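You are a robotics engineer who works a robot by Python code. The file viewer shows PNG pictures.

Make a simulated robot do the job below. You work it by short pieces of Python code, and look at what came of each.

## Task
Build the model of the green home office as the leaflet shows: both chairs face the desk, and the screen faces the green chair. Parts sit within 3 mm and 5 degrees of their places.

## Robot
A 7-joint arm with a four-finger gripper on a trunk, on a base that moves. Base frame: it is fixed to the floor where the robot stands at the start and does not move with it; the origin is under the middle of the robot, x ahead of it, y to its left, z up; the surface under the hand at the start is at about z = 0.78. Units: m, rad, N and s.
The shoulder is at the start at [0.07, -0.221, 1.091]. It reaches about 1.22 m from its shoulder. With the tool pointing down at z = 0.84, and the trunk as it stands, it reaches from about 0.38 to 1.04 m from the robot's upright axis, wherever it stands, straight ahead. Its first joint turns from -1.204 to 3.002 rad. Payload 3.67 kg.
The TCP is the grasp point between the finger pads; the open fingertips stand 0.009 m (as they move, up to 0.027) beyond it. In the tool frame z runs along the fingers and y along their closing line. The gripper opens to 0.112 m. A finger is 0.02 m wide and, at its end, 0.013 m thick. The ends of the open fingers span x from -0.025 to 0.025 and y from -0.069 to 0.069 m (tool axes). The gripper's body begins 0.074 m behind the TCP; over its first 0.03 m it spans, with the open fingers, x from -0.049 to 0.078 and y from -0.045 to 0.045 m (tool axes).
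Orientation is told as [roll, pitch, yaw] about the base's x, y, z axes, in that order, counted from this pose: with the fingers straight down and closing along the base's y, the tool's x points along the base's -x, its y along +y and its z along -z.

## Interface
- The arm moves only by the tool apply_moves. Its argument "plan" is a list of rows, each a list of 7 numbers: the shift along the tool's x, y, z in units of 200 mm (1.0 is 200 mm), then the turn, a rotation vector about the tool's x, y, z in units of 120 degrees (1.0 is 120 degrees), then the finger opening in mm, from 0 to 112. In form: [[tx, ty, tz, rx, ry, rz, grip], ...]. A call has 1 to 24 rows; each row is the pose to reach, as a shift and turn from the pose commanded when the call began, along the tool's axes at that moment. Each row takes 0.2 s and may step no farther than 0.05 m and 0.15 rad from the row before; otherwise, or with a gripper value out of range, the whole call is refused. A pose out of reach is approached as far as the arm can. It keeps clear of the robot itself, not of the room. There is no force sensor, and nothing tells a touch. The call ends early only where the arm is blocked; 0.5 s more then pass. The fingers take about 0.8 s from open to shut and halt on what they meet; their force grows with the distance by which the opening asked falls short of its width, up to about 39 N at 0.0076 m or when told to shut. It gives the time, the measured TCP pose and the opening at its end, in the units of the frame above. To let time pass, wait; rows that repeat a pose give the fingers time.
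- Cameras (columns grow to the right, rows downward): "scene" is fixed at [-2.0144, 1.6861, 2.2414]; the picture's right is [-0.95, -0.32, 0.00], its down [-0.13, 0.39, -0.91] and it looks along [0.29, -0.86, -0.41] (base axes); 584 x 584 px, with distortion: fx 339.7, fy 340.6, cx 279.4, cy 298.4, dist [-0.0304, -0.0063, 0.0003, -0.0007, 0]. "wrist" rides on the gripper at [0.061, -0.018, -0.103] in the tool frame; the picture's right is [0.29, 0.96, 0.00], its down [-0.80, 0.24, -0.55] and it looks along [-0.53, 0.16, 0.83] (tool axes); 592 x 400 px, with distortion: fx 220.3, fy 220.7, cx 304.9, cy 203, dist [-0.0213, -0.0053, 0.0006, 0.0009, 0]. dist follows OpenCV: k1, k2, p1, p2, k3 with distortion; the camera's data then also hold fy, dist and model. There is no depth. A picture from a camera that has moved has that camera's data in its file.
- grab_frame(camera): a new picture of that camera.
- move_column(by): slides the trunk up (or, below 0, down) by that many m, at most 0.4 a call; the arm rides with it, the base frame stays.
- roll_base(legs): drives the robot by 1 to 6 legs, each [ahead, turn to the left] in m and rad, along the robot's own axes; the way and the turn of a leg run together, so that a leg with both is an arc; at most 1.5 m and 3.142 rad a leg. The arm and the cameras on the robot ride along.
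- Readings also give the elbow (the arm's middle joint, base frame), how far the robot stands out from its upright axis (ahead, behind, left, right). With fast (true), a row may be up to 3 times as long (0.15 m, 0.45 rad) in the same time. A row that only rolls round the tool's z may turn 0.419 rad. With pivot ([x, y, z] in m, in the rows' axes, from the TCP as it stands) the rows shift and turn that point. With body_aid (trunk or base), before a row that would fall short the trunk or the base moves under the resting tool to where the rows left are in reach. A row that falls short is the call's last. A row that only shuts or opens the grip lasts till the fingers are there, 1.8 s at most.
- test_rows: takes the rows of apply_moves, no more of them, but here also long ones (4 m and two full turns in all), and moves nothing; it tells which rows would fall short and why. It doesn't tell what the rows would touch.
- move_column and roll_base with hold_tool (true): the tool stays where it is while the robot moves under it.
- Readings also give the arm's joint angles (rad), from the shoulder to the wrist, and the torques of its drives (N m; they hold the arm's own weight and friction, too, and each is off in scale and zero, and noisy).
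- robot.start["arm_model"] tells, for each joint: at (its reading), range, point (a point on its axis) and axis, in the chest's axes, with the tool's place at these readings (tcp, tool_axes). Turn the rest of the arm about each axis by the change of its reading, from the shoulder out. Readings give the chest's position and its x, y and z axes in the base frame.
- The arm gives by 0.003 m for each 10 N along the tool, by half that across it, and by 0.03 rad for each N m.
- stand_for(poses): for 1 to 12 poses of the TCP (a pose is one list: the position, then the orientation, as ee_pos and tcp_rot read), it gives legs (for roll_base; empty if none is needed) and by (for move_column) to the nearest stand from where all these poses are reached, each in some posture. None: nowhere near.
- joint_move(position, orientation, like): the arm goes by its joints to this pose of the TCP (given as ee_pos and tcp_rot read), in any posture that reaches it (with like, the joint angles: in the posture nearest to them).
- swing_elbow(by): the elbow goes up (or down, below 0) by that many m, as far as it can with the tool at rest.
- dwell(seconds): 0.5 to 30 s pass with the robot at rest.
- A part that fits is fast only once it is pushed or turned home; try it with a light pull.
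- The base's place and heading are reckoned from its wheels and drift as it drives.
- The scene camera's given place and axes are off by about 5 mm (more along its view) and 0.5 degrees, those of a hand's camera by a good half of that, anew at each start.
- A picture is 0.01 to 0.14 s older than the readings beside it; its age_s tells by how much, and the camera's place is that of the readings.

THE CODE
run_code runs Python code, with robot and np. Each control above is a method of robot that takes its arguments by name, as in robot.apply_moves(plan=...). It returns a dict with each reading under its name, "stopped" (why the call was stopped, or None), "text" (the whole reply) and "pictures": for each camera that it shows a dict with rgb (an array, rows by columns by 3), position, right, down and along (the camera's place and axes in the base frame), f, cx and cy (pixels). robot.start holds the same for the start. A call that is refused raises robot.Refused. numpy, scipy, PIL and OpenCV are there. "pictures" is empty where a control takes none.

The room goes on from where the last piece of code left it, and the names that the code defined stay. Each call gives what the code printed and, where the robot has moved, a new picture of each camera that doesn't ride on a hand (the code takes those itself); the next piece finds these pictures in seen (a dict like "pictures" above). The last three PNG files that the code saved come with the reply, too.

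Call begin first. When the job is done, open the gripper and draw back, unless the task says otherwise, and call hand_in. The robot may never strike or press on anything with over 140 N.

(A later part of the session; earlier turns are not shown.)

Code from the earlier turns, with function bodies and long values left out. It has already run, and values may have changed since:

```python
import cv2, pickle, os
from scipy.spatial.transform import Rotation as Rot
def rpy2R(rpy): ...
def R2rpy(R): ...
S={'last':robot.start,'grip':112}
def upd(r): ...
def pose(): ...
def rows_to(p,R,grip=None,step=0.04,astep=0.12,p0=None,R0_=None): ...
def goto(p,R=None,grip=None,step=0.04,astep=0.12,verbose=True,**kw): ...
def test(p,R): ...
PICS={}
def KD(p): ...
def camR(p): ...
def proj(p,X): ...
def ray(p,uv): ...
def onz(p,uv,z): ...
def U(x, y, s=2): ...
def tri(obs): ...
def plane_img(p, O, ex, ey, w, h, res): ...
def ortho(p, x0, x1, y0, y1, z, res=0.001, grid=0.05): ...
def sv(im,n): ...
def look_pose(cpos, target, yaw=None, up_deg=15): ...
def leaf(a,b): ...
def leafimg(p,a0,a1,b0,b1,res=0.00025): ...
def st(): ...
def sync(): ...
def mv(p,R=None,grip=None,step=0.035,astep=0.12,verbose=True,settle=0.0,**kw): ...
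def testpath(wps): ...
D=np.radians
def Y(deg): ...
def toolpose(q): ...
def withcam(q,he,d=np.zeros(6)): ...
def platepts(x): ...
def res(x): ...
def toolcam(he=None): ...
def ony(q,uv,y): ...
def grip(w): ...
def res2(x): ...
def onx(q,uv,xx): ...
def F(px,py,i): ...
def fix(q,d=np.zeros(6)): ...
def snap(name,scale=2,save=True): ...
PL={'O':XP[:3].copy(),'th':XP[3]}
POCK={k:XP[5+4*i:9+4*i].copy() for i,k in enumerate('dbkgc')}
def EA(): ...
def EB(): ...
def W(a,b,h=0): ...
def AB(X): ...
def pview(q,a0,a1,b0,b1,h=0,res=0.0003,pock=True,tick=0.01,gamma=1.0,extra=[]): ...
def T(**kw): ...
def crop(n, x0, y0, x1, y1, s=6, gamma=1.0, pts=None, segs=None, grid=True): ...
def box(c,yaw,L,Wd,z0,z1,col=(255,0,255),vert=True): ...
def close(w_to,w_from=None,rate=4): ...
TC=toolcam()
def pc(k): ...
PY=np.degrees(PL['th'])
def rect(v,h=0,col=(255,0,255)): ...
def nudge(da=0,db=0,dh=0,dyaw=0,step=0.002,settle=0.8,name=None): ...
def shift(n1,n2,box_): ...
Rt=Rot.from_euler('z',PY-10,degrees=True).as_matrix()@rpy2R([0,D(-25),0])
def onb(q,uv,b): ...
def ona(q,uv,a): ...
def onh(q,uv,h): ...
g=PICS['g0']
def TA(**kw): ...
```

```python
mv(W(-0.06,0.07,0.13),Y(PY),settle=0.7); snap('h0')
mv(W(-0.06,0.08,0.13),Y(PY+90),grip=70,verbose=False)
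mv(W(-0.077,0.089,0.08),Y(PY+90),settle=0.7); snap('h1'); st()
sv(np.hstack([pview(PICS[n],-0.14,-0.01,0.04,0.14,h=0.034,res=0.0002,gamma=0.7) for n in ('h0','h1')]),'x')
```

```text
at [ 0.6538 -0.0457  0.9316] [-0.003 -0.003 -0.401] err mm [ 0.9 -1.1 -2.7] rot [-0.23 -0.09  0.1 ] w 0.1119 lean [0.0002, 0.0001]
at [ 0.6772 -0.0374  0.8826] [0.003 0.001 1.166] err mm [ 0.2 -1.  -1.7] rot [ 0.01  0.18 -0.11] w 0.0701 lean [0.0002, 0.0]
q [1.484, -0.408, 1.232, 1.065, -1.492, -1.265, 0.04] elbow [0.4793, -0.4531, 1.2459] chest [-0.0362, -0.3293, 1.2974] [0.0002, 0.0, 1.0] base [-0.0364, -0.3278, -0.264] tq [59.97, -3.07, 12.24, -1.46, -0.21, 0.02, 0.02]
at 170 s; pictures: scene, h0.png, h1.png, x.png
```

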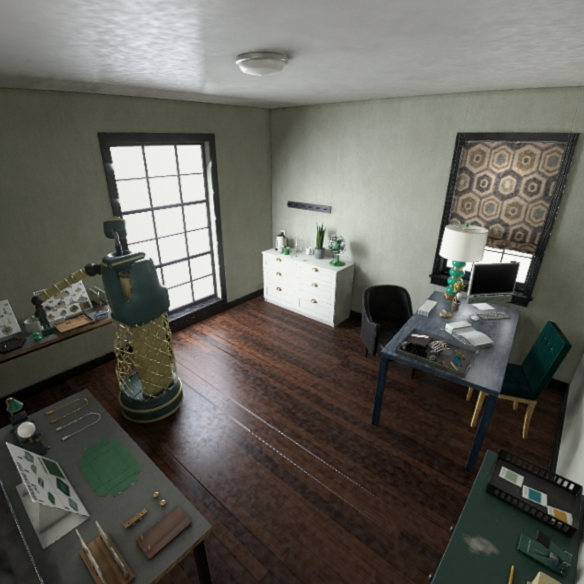

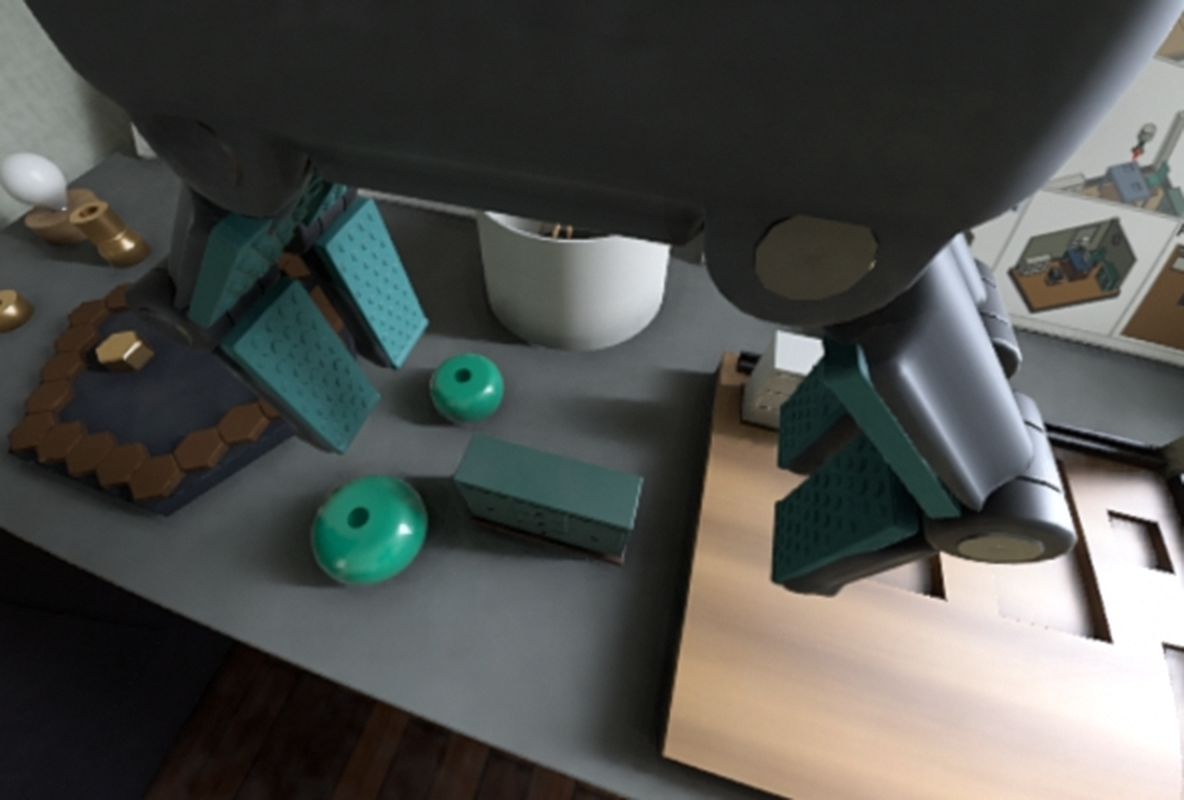

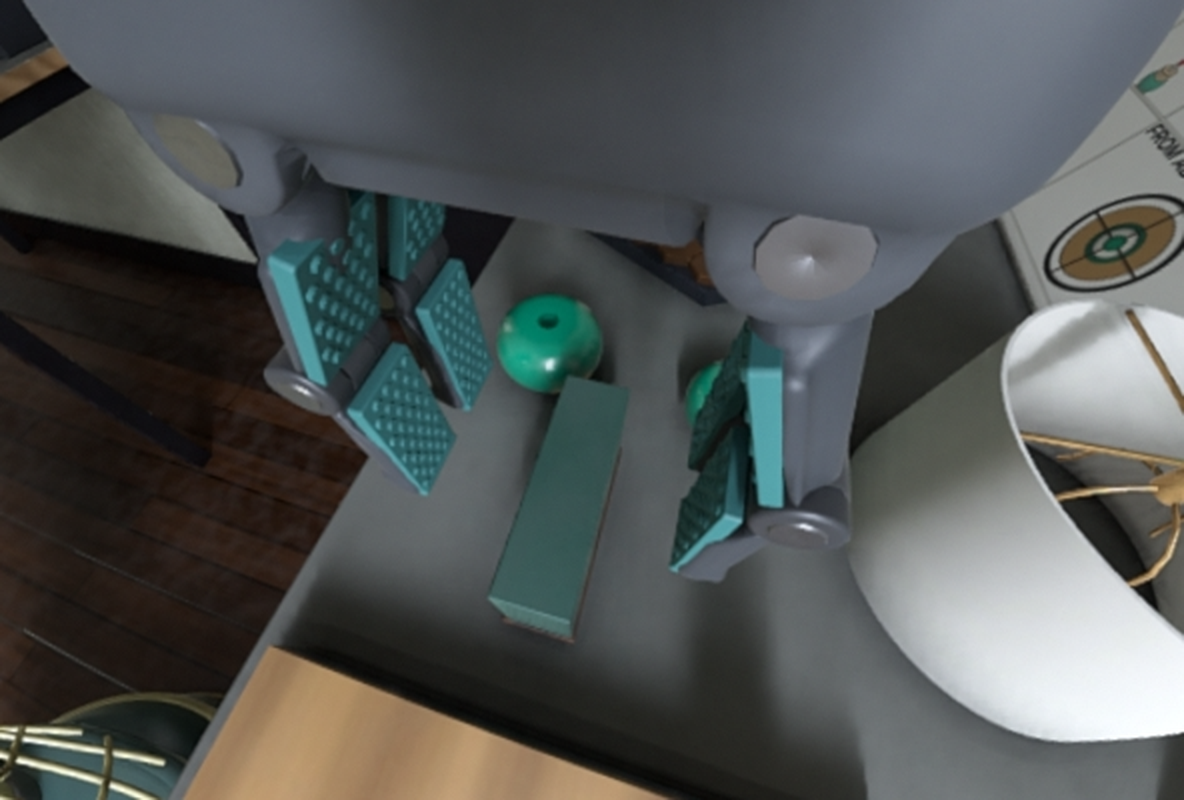

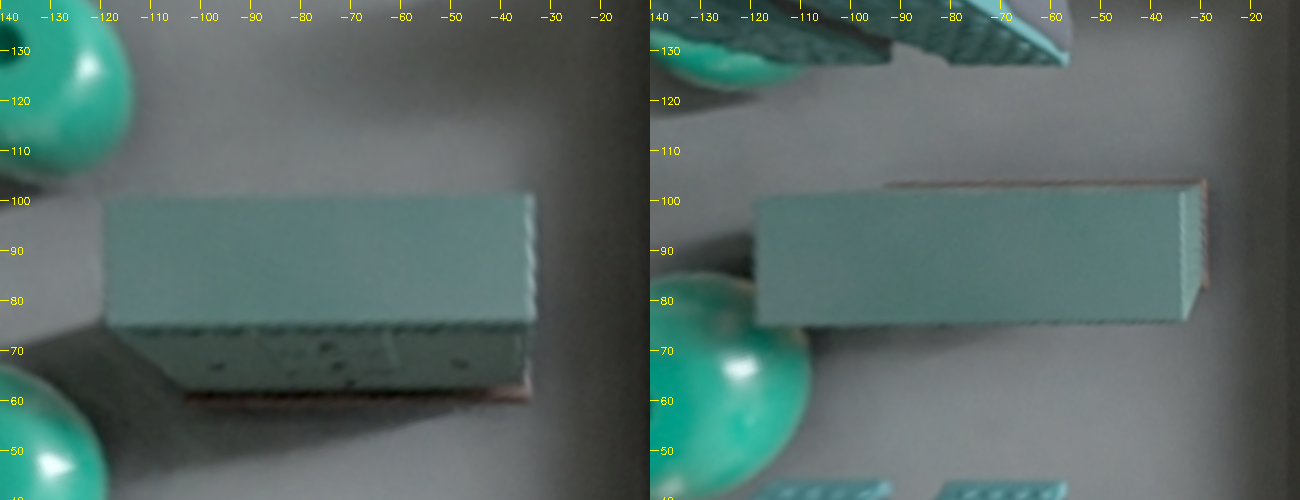

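```python
grip(42)
mv(W(-0.0762,0.0884,0.039),Y(PY+90+0.7),step=0.01,settle=0.6)
close(21); snap('h2',save=False); GR=toolpose(PICS['h2']); print(np.round(1000*AB(GR[0]),1))
nudge(0,0,40,step=0.008,name='h3')
sv(np.hstack([crop('h2',440,280,680,660,s=5,gamma=0.7),crop('h3',440,280,680,660,s=5,gamma=0.7)]),'x')
def tview(q,x0,x1,y0,y1,z,res=0.0001,gamma=0.7,tick=0.005):
    # tool-frame plane view: right = -y, down = +x
    t=dict(TC); t['rgb']=q['rgb']
    im=plane_img(t,[x0,y1,z],[0,-1,0],[1,0,0],int((y1-y0)/res),int((x1-x0)/res),res).copy()
    im=(255*(im/255.)**gamma).astype(np.uint8)
    for y in np.arange(np.ceil(y0/tick)*tick,y1,tick):
        i=int(round((y1-y)/res)); cv2.line(im,(i,0),(i,8),(255,255,0),1); cv2.putText(im,'%d'%round(y*1000),(i-8,20),0,0.33,(255,255,0),1)
    for x in np.arange(np.ceil(x0/tick)*tick,x1,tick):
        j=int(round((x-x0)/res)); cv2.line(im,(0,j),(8,j),(255,255,0),1); cv2.putText(im,'%d'%round(x*1000),(10,j+4),0,0.33,(255,255,0),1)
    return im
sv(np.hstack([tview(PICS['h3'],-0.05,0.05,-0.025,0.025,z) for z in (0.005,0.055)]),'y')
```

```text
grip 42 -> 0.0421
at [ 0.6763 -0.0363  0.843 ] [0.004 0.002 1.175] err mm [ 0.2  0.6 -0.3] rot [-0.02  0.26 -0.3 ] w 0.0421 lean [0.0003, 0.0]
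closed to 21 reads 0.0261
[-77.3  88.   39. ]
cmd [-76.2  88.4  79. ] meas [-76.2  87.5  77.7] rot [0.03 0.16 0.14] w 0.0261 tq [60.62, -3.6, 12.44, -0.36, -0.15, -0.05, 0.06]
at 178 s; pictures: scene, x.png, y.png
```

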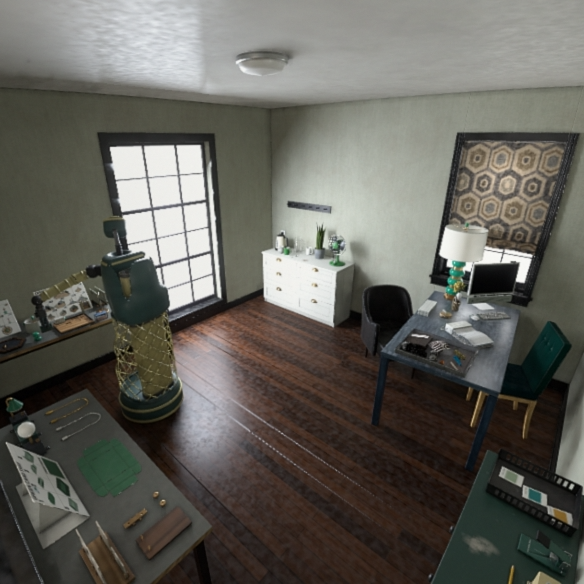

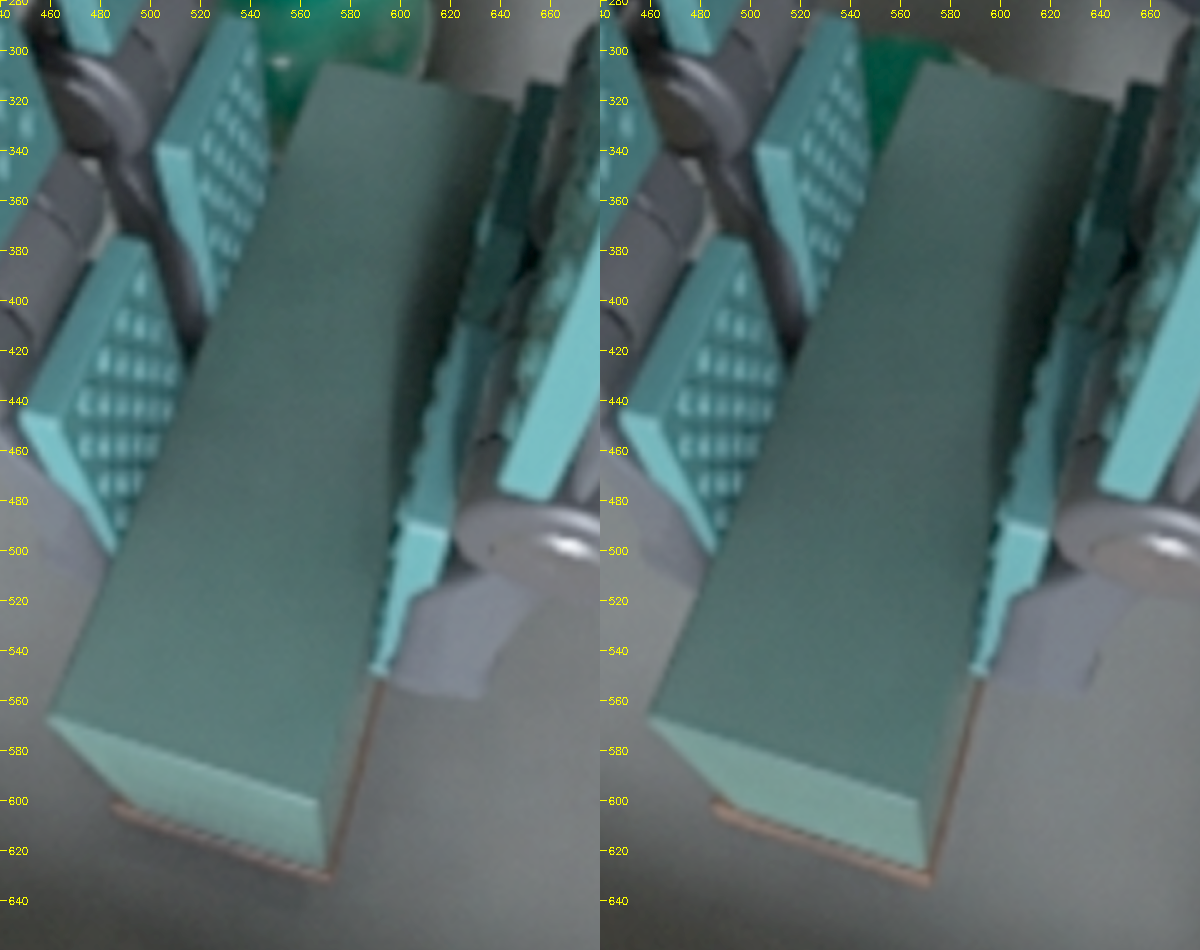

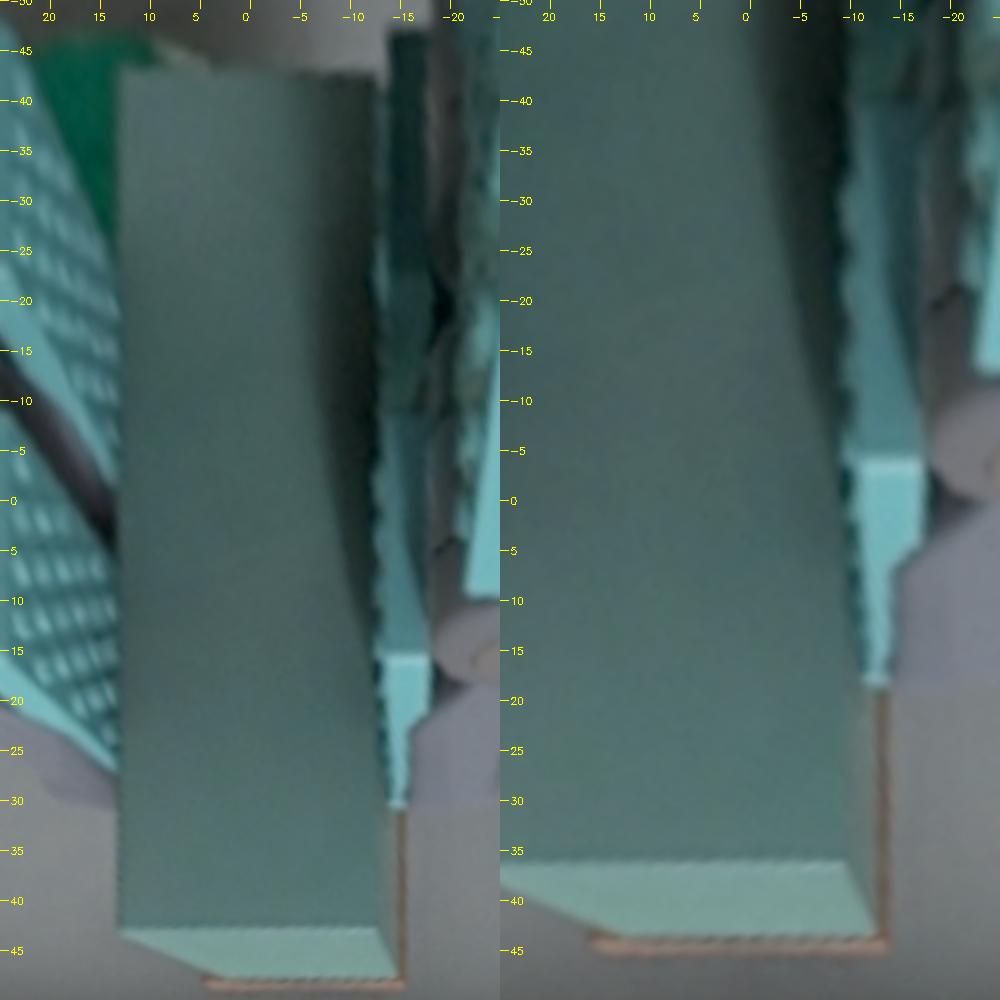

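```python
mv(W(-0.06,0.07,0.16),verbose=False)
mv(W(0.12,0.05,0.16),Y(PY),verbose=False)
a,b=pc('c')
mv(W(a-0.045,b+0.0,0.085),Y(PY),settle=0.8); snap('i0'); st()
sv(pview(PICS['i0'],0.14,0.30,-0.01,0.13,res=0.00015,gamma=0.7),'x')
```

```text
at [ 0.5409 -0.2795  0.8885] [-0.002  0.005 -0.399] err mm [ 0.8 -0.8 -0.8] rot [0.01 0.31 0.22] w 0.0261 lean [0.0002, -0.0003]
q [1.559, 0.108, 1.187, 1.841, -1.686, -1.204, 1.885] elbow [0.4677, -0.7205, 1.2854] chest [-0.0358, -0.3297, 1.3067] [0.0002, -0.0003, 1.0] base [-0.0364, -0.3278, -0.264] tq [61.04, -0.63, 14.42, 1.31, -0.13, 0.02, 0.04]
at 185 s; pictures: scene, i0.png, x.png
```

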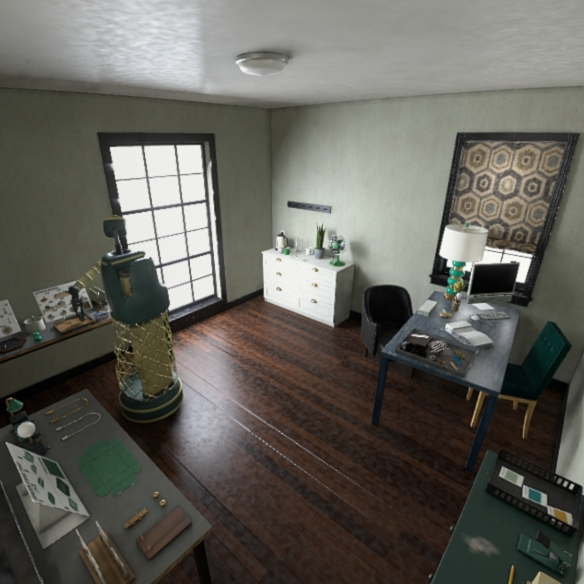

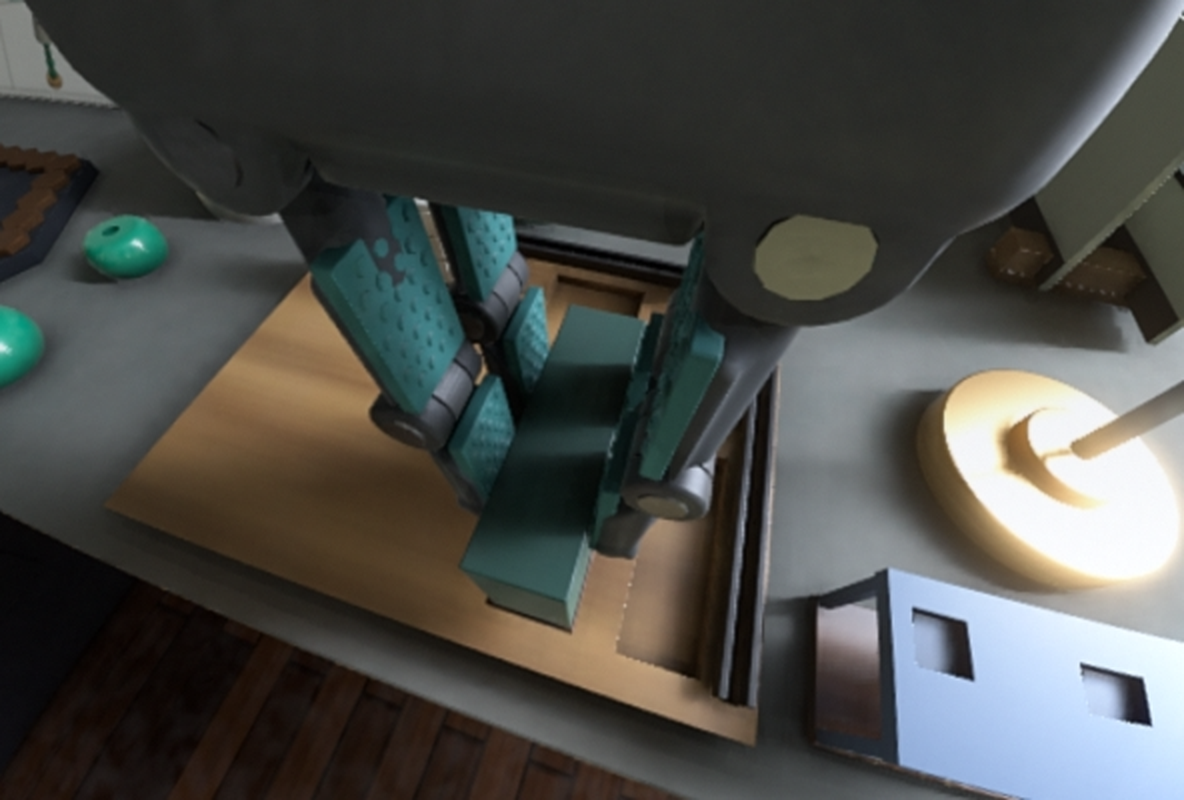

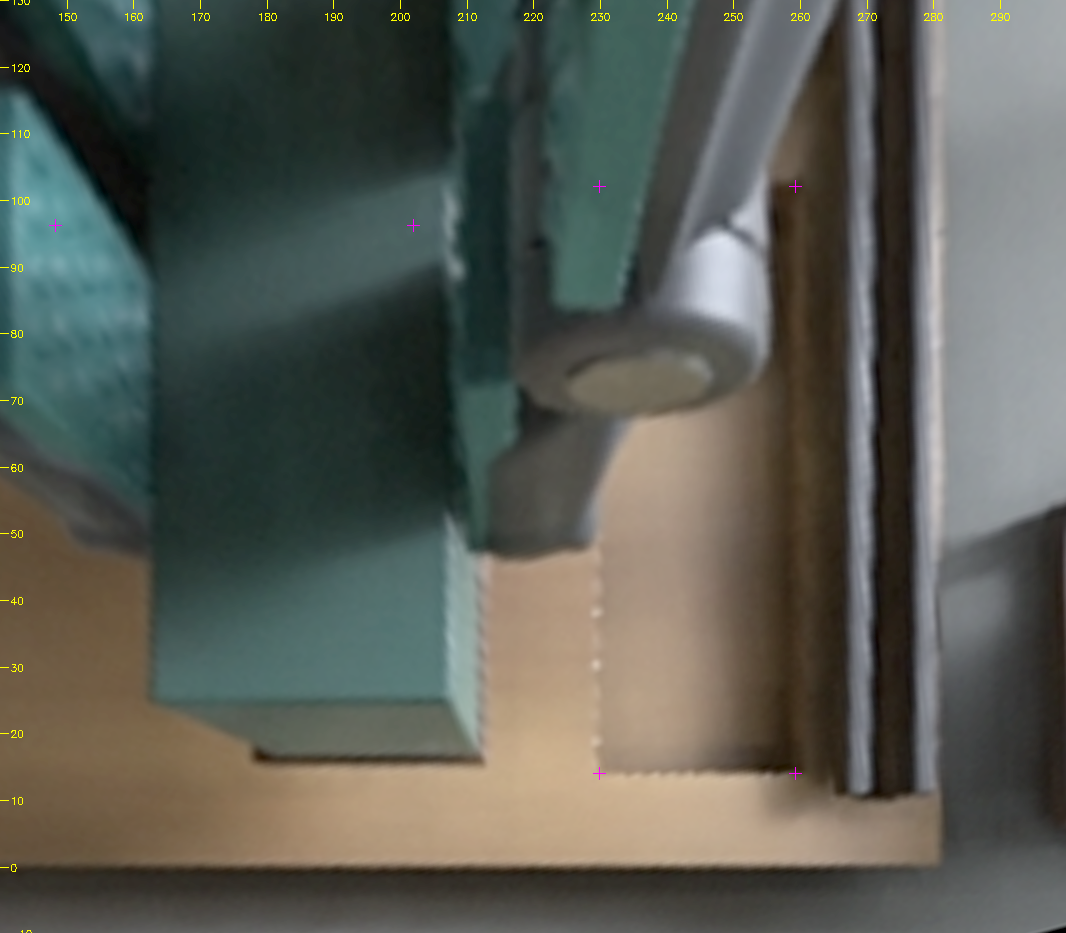

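```python
POCK['c']=np.array([0.2293,0.2600,0.0138,0.1027])
mv(W(0.2458,0.0585,0.085),Y(PY-0.1),step=0.02,verbose=False)
mv(W(0.2458,0.0585,0.0705),step=0.005,verbose=False)
nudge(0,0,-6,name='i1')
sv(pview(PICS['i1'],0.21,0.29,-0.005,0.06,res=0.0001,gamma=0.6,tick=0.005),'y')
```

```text
cmd [245.8  58.5  64.5] meas [246.1  57.6  63.9] rot [-0.18  0.07 -0.1 ] w 0.0261 tq [60.92, -0.48, 13.57, 2.25, -0.07, -0.09, 0.01]
at 189 s; pictures: scene, y.png
```

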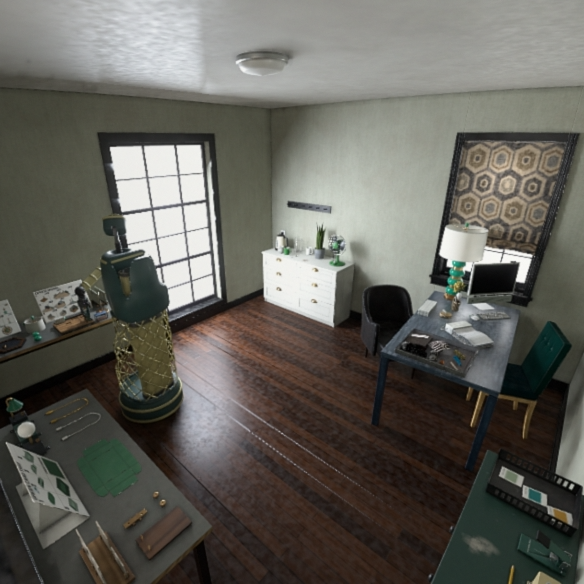

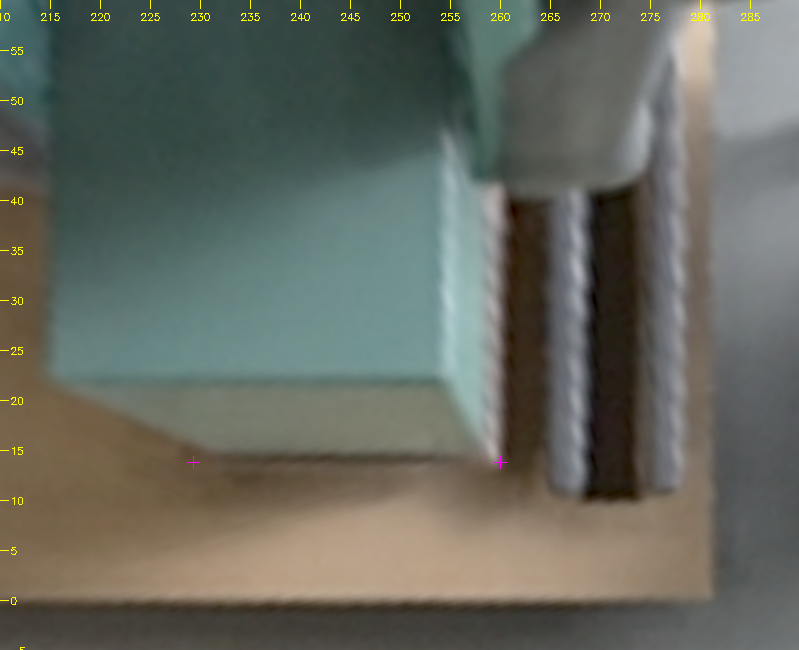

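```python
nudge(-0.3,0.8,-1,name='i2')
ims=[pview(PICS['i2'],0.22,0.285,-0.005,0.03,res=0.0001,gamma=0.6,tick=0.005)]
def descend(tag,n,dh=-1.5,lag=2.8):
    for i in range(n):
        nudge(0,0,dh,name='%s%d'%(tag,i),settle=0.6)
        L=1000*(toolpose(PICS['%s%d'%(tag,i)])[0][2]-S['cmd'][0][2])
        if L>lag: print('stall'); break
    return '%s%d'%(tag,i)
n=descend('i3',8)
ims.append(pview(PICS[n],0.22,0.285,-0.005,0.03,res=0.0001,gamma=0.6,tick=0.005)); sv(np.vstack(ims),'y')
print(shift('i1',n,(450,550,490,590)))
```

```text
cmd [245.5  59.3  63.5] meas [246.2  58.5  63.1] rot [-0.18  0.08 -0.14] w 0.0261 tq [61.02, -0.85, 13.7, 2.64, -0.1, -0.05, 0.05]
cmd [245.5  59.3  62. ] meas [246.9  58.8  61.4] rot [-0.29 -0.05 -0.12] w 0.0261 tq [60.75, -0.76, 13.67, 2.43, 0.0, -0.1, -0.01]
cmd [245.5  59.3  60.5] meas [246.5  59.2  59.3] rot [-0.25  0.01 -0.02] w 0.0261 tq [60.49, -0.69, 13.41, 2.28, 0.07, -0.16, 0.04]
cmd [245.5  59.3  59. ] meas [245.5  58.5  57.8] rot [-0.33 -0.01 -0.01] w 0.0261 tq [60.6, -1.32, 14.02, 2.91, -0.09, 0.05, 0.07]
cmd [245.5  59.3  57.5] meas [245.9  58.8  57. ] rot [-0.24 -0.05 -0.08] w 0.0261 tq [60.38, -0.51, 13.82, 2.79, -0.04, -0.14, 0.03]
cmd [245.5  59.3  56. ] meas [246.   59.5  56.4] rot [-0.07  0.04 -0.09] w 0.0261 tq [58.65, -0.74, 12.59, 2.03, -0.09, -0.16, 0.07]
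cmd [245.5  59.3  54.5] meas [246.1  59.5  56.3] rot [-0.03  0.03 -0.09] w 0.0261 tq [56.78, -0.54, 11.74, 1.94, -0.23, -0.15, 0.02]
cmd [245.5  59.3  53. ] meas [246.   59.5  56.2] rot [-0.06  0.04 -0.08] w 0.0261 tq [54.67, -1.18, 10.12, 1.46, -0.39, 0.16, 0.05]
stall
[0.15 0.05 0.99]
at 198 s; pictures: scene, y.png
```

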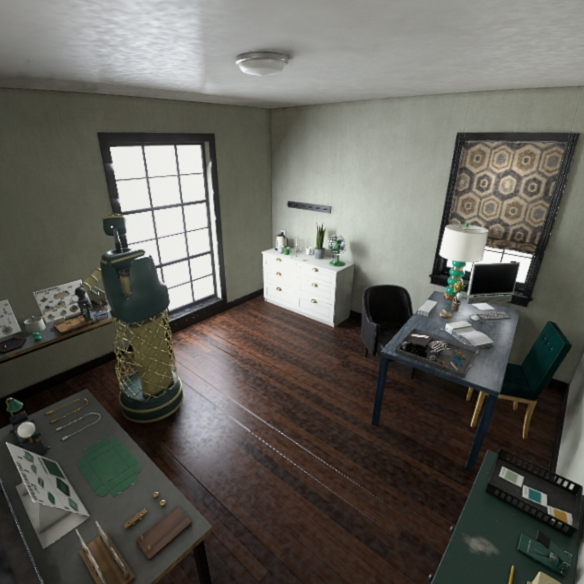

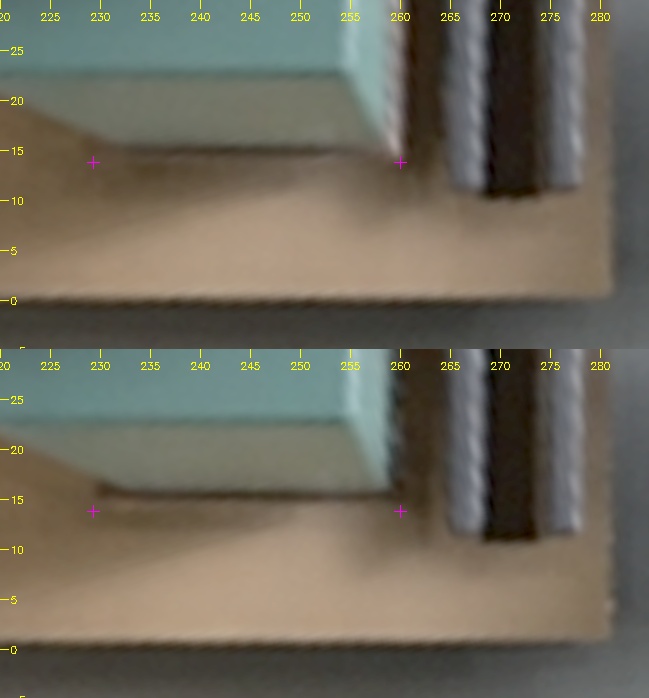

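```python
nudge(0,0,2.5)
grip(31); grip(45)
nudge(0,0,70,step=0.015,settle=0)
mv(W(0.18,0.07,0.14),Y(PY-60),grip=112,settle=0.6); snap('i4')
mv(W(0.2,0.03,0.27),Y(PY-30),verbose=False)
mv([0.36,-0.85,1.07],Y(-60),verbose=False)
mv([0.385,-0.93,0.93],Y(-85),settle=0.7); snap('j0'); st()
mv([0.37,-0.95,0.93],Y(0),settle=0.7); snap('j1'); st()
```

```text
cmd [245.5  59.3  55.5] meas [246.5  59.6  56.9] rot [-0.32  0.14 -0.14] w 0.0261 tq [57.27, -1.75, 12.96, 2.63, 0.06, 0.37, 0.1]
grip 31 -> 0.0308
grip 45 -> 0.0448
cmd [245.5  59.3 125.5] meas [246.1  57.2 125.2] rot [-0.13 -0.01  0.03] w 0.0448 tq [59.44, -0.26, 13.4, 0.74, 0.08, -0.09, 0.0]
at [ 0.5588 -0.2659  0.9433] [-0.003 -0.001 -1.452] err mm [ 0.  -0.5 -1. ] rot [-0.08  0.16 -0.11] w 0.112 lean [0.0001, -0.0002]
at [ 0.3836 -0.9318  0.9295] [ 0.     0.    -1.484] err mm [-1.4 -1.8 -0.5] rot [ 0.    0.   -0.03] w 0.112 lean [0.0, -0.0008]
q [1.738, 1.405, 1.072, 2.073, -1.712, -1.267, 1.899] elbow [-0.0511, -1.083, 1.3004] chest [-0.0353, -0.3306, 1.2979] [0.0, -0.0008, 1.0] base [-0.0364, -0.3278, -0.264] tq [32.8, -4.11, 13.03, 1.59, -0.04, -0.08, -0.09]
at [ 0.3688 -0.9512  0.9311] [-0.003  0.    -0.001] err mm [-1.2 -1.2  1.1] rot [-0.17  0.   -0.06] w 0.112 lean [0.0, -0.0008]
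q [1.815, 1.443, 0.991, 2.07, -1.71, -1.264, 0.374] elbow [-0.0691, -1.0846, 1.3031] chest [-0.0354, -0.3305, 1.2979] [0.0, -0.0008, 1.0] base [-0.0364, -0.3278, -0.264] tq [30.87, -6.55, 13.73, 1.64, -0.09, -0.12, 0.09]
at 218 s; pictures: scene, i4.png, j0.png, j1.png
```

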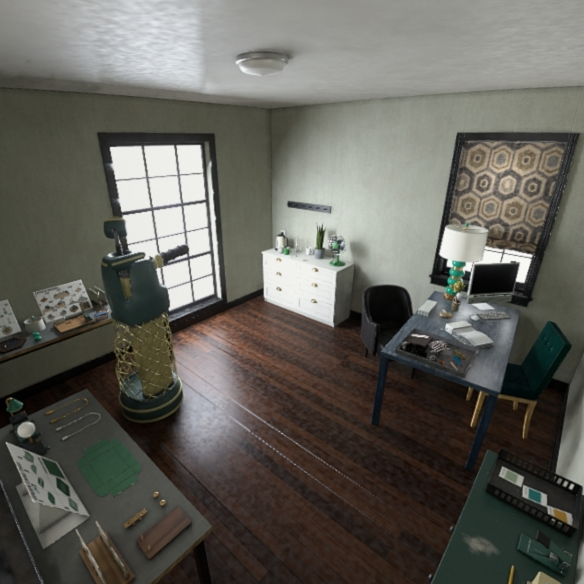

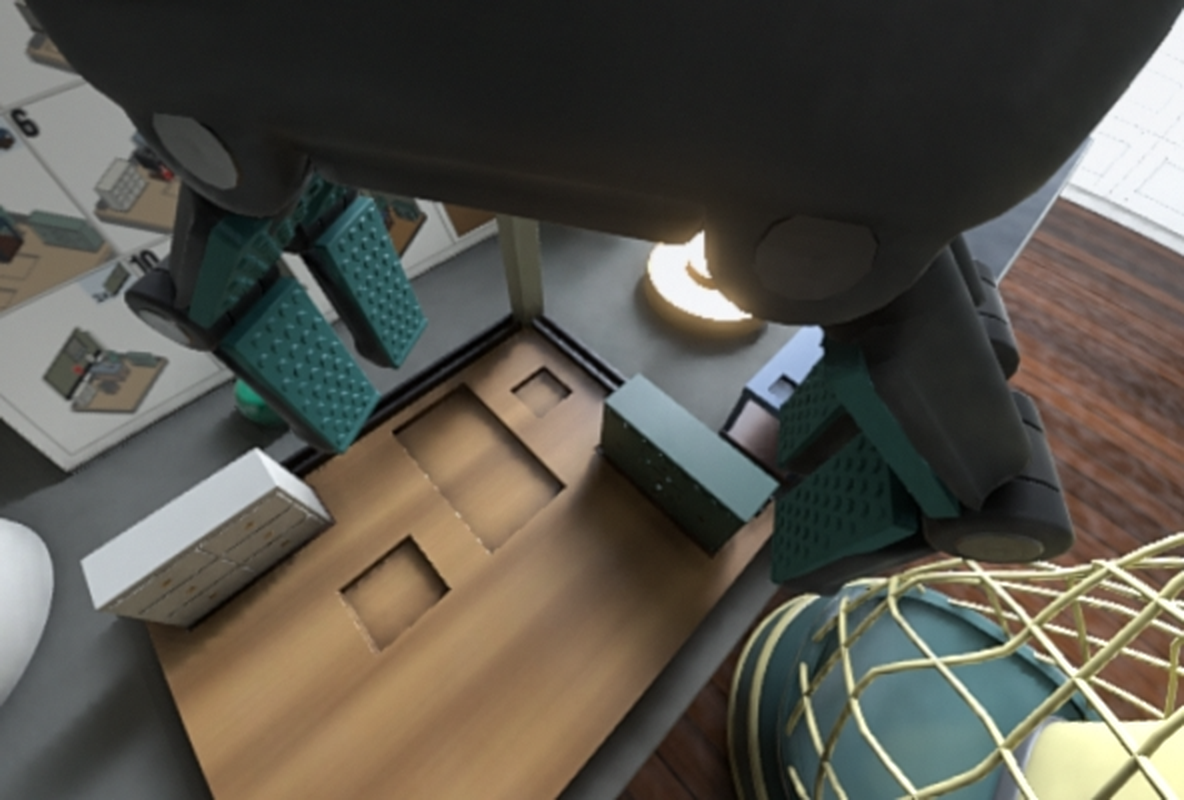

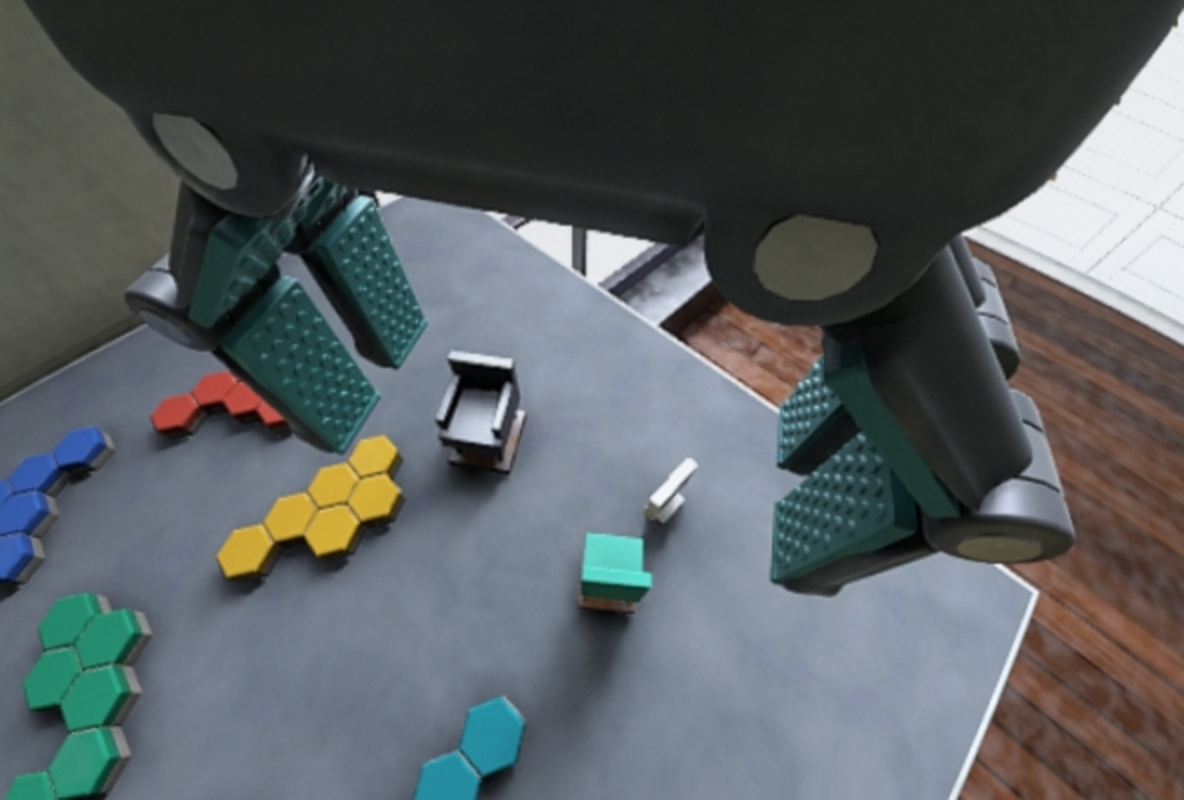

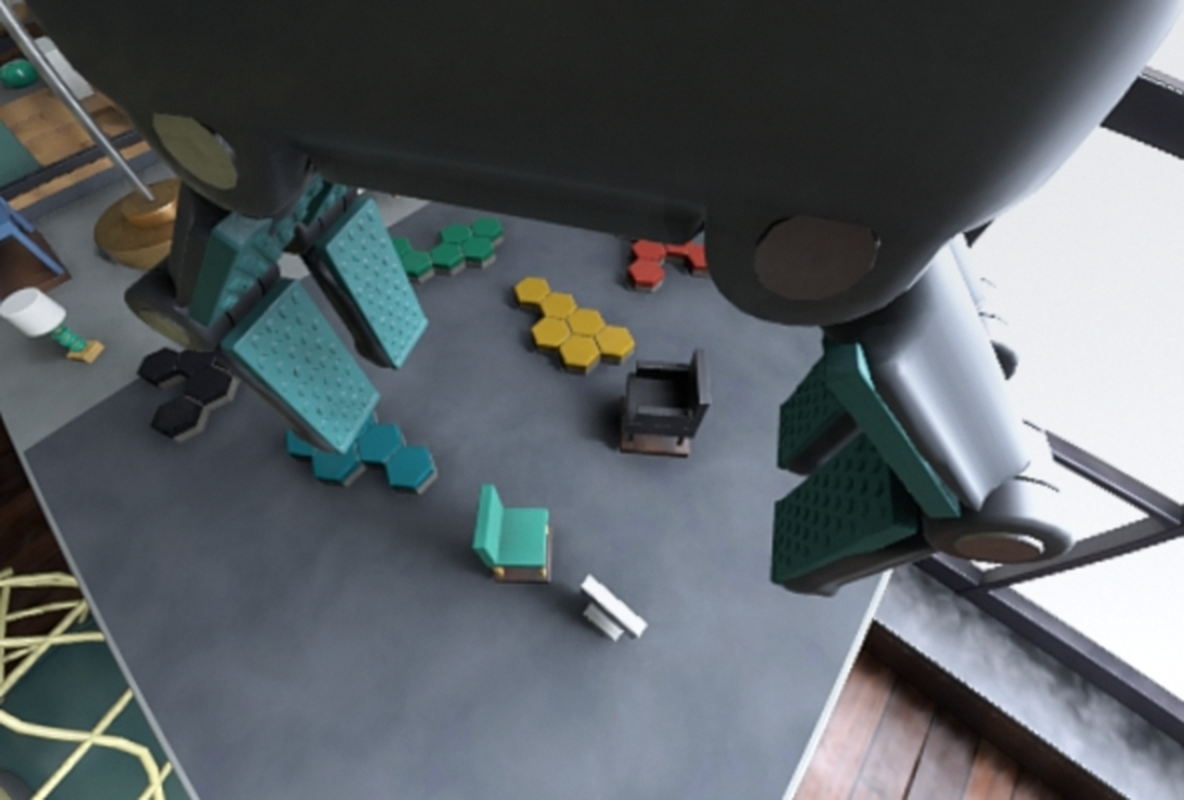

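```python
def YP(yaw,pitch=0,roll=0): return Rot.from_euler('z',yaw,degrees=True).as_matrix()@rpy2R([D(roll),D(pitch),0])
mv([0.35,-0.93,0.885],YP(10,-20),settle=0.7); snap('j2',save=False)
mv([0.37,-0.93,0.91],YP(-40,0),verbose=False)
mv([0.372,-0.925,0.885],YP(-100,-15),settle=0.7); snap('j3',save=False)
sv(crop('j2',440,340,760,620,s=7,gamma=0.8),'x'); sv(crop('j3',440,300,760,620,s=6,gamma=0.8),'y')
sv(np.hstack([crop('j0',560,440,720,630,s=7,gamma=0.8),crop('j1',460,470,660,660,s=7,gamma=0.8)]),'z')
```

```text
at [ 0.349  -0.9305  0.886 ] [-0.006 -0.348  0.176] err mm [-1.  -0.5  1. ] rot [-0.33  0.   -0.03] w 0.112 lean [-0.0001, -0.0007]
at [ 0.3707 -0.925   0.8851] [ 0.005 -0.265 -1.744] err mm [-1.3  0.   0.1] rot [-0.23 -0.24  0.15] w 0.112 lean [0.0001, -0.0008]
at 225 s; pictures: scene, x.png, y.png, z.png
```

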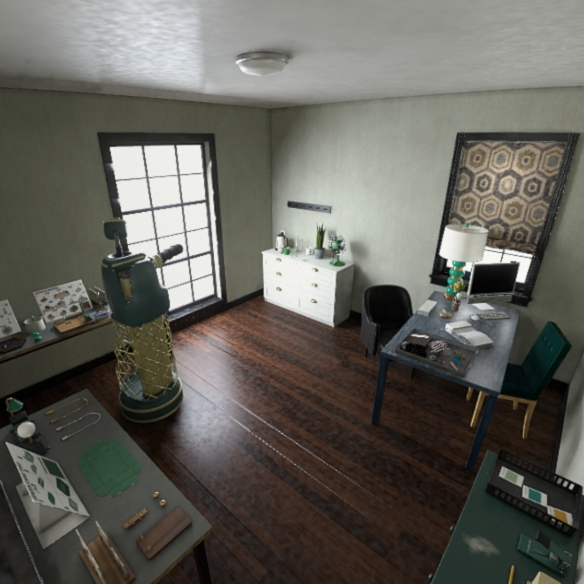

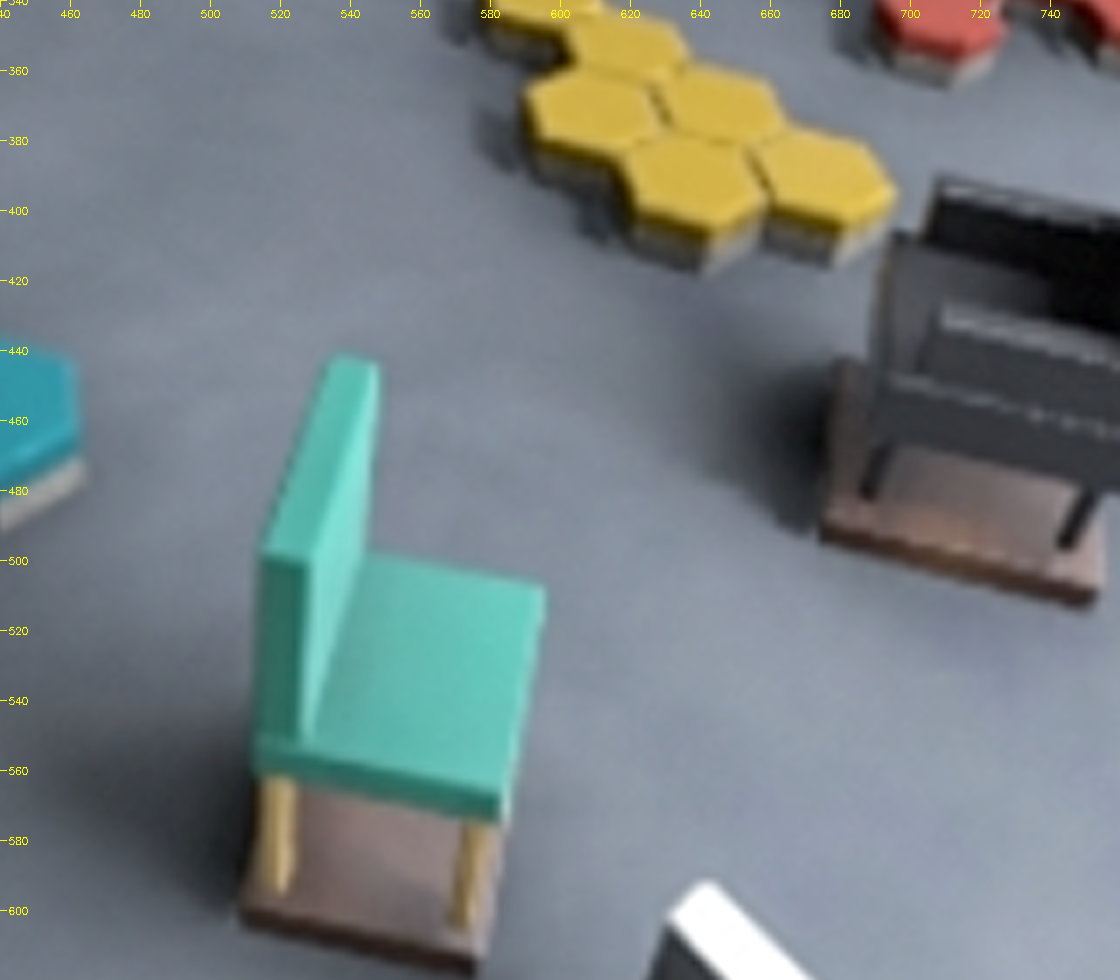

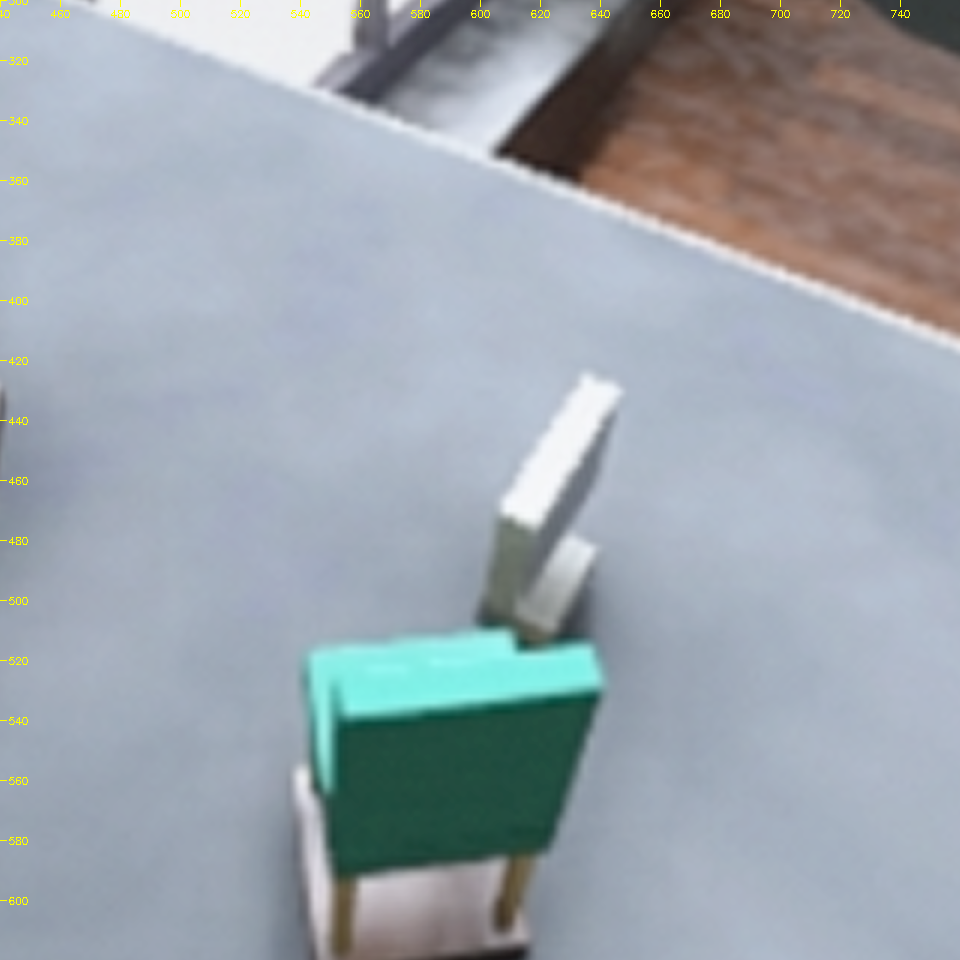

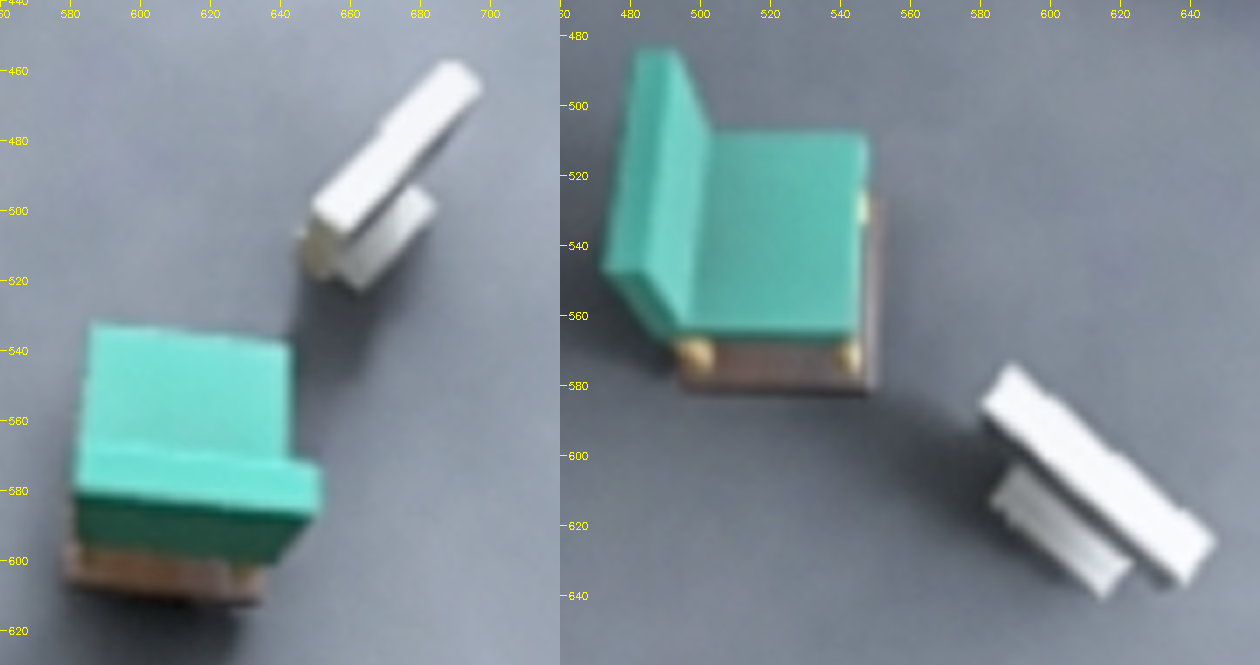

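```python
# backrest top: near(-x)/far(+x), rear(+y)/front
nr=T(j2=(515,498),j3=(641.5,529.5),j0=(651,587),j1=(472.5,547))
nf_=T(j2=(528,500.5),j3=(637,514.5),j0=(651,573),j1=(483.5,548))
fr=T(j2=(535,441),j3=(554,539),j0=(581.5,579.5),j1=(482,484))
ff_=T(j2=(548,443.5),j3=(551,523),j0=(583,566),j1=(492.5,484))
print('seat'); T(j2=(595.5,507.5),j3=(542,517),j0=(586,532),j1=(547.5,508)); T(j2=(585,566),j3=(611,510),j0=(643,538),j1=(543,564))
print('base'); T(j2=(508.5,603),j0=(633.5,614),j1=(495,582.5)); T(j2=(576,618),j1=(549,583)); T(j2=(509,597),j3=(616,613),j0=(636,609))
GC=(nr+nf_+fr+ff_)/4; d=fr+ff_-nr-nf_; print(GC,np.degrees(np.arctan2(d[1],d[0])),np.linalg.norm(d)/2,np.linalg.norm(nr+fr-nf_-ff_)/2)
sv(np.hstack([crop('c2',460,195,560,380,s=8,gamma=0.7),crop('g0',1000,180,1184,365,s=8,gamma=0.7)]),'x')
```

```text
[ 0.3449 -0.9165  0.8485] [0.4, 0.4, 0.4, 0.5]
[ 0.3461 -0.9211  0.8489] [0.4, 0.4, 0.3, 0.2]
[ 0.3707 -0.9094  0.8486] [0.3, 0.4, 0.6, 0.6]
[ 0.372  -0.9142  0.8489] [0.5, 0.5, 0.5, 0.5]
seat
[ 0.3781 -0.9351  0.8184] [0.6, 0.3, 0.3, 0.7]
[ 0.352  -0.9419  0.8193] [0.4, 0.4, 0.1, 0.8]
base
[ 0.3439 -0.9152  0.7806] [0.2, 0.2, 0.3]
[ 0.3517 -0.9428  0.7811] [0.3, 0.3]
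[ 0.344  -0.9162  0.7871] [0.7, 0.6, 0.4]
[ 0.35844807 -0.91530058  0.84873013] 15.184083513168458 0.026838545705437936 0.004833112937112175
at 225 s; pictures: x.png
```

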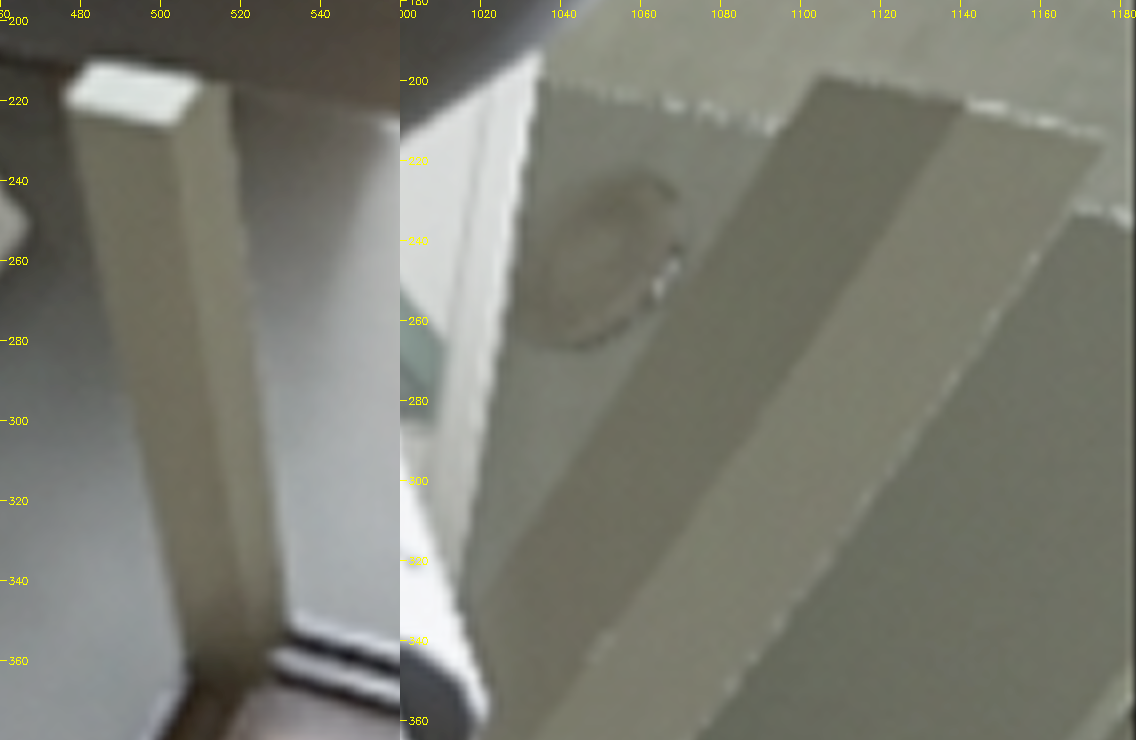

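```python
TA(c2=(502,226),g0=(1141,205)); TA(c2=(476,220),g0=(1104,198)); TA(c2=(510,215),g0=(1176,216))
mv([0.36,-0.915,0.93],Y(-100))
print(testpath([([GC[0],GC[1],0.93],Y(-164.8)),([GC[0],GC[1],0.855],Y(-164.8))])); st()
```

```text
[263.5 203.2 132.1] [ 0.6486 -0.3944  0.9363] [1.0, 1.0]
[264.1 219.9 131.7] [ 0.6637 -0.4015  0.936 ] [1.0, 1.0]
[277.7 203.2 130.7] [ 0.643  -0.4075  0.935 ] [0.7, 0.7]
at [ 0.3583 -0.9152  0.9308] [ 0.004 -0.004 -1.742] err mm [-1.7 -0.2  0.8] rot [-0.27 -0.19  0.19] w 0.112 lean [-0.0002, -0.0008]
([2, 3], 'every row is in reach')
q [1.868, 1.44, 0.946, 2.149, -1.728, -1.276, 2.194] elbow [-0.0698, -1.0825, 1.2959] chest [-0.0376, -0.3301, 1.289] [-0.0002, -0.0008, 1.0] base [-0.0364, -0.3278, -0.264] tq [29.19, -7.99, 13.01, 1.79, 0.0, 0.04, 0.01]
at 226 s; pictures: scene
```

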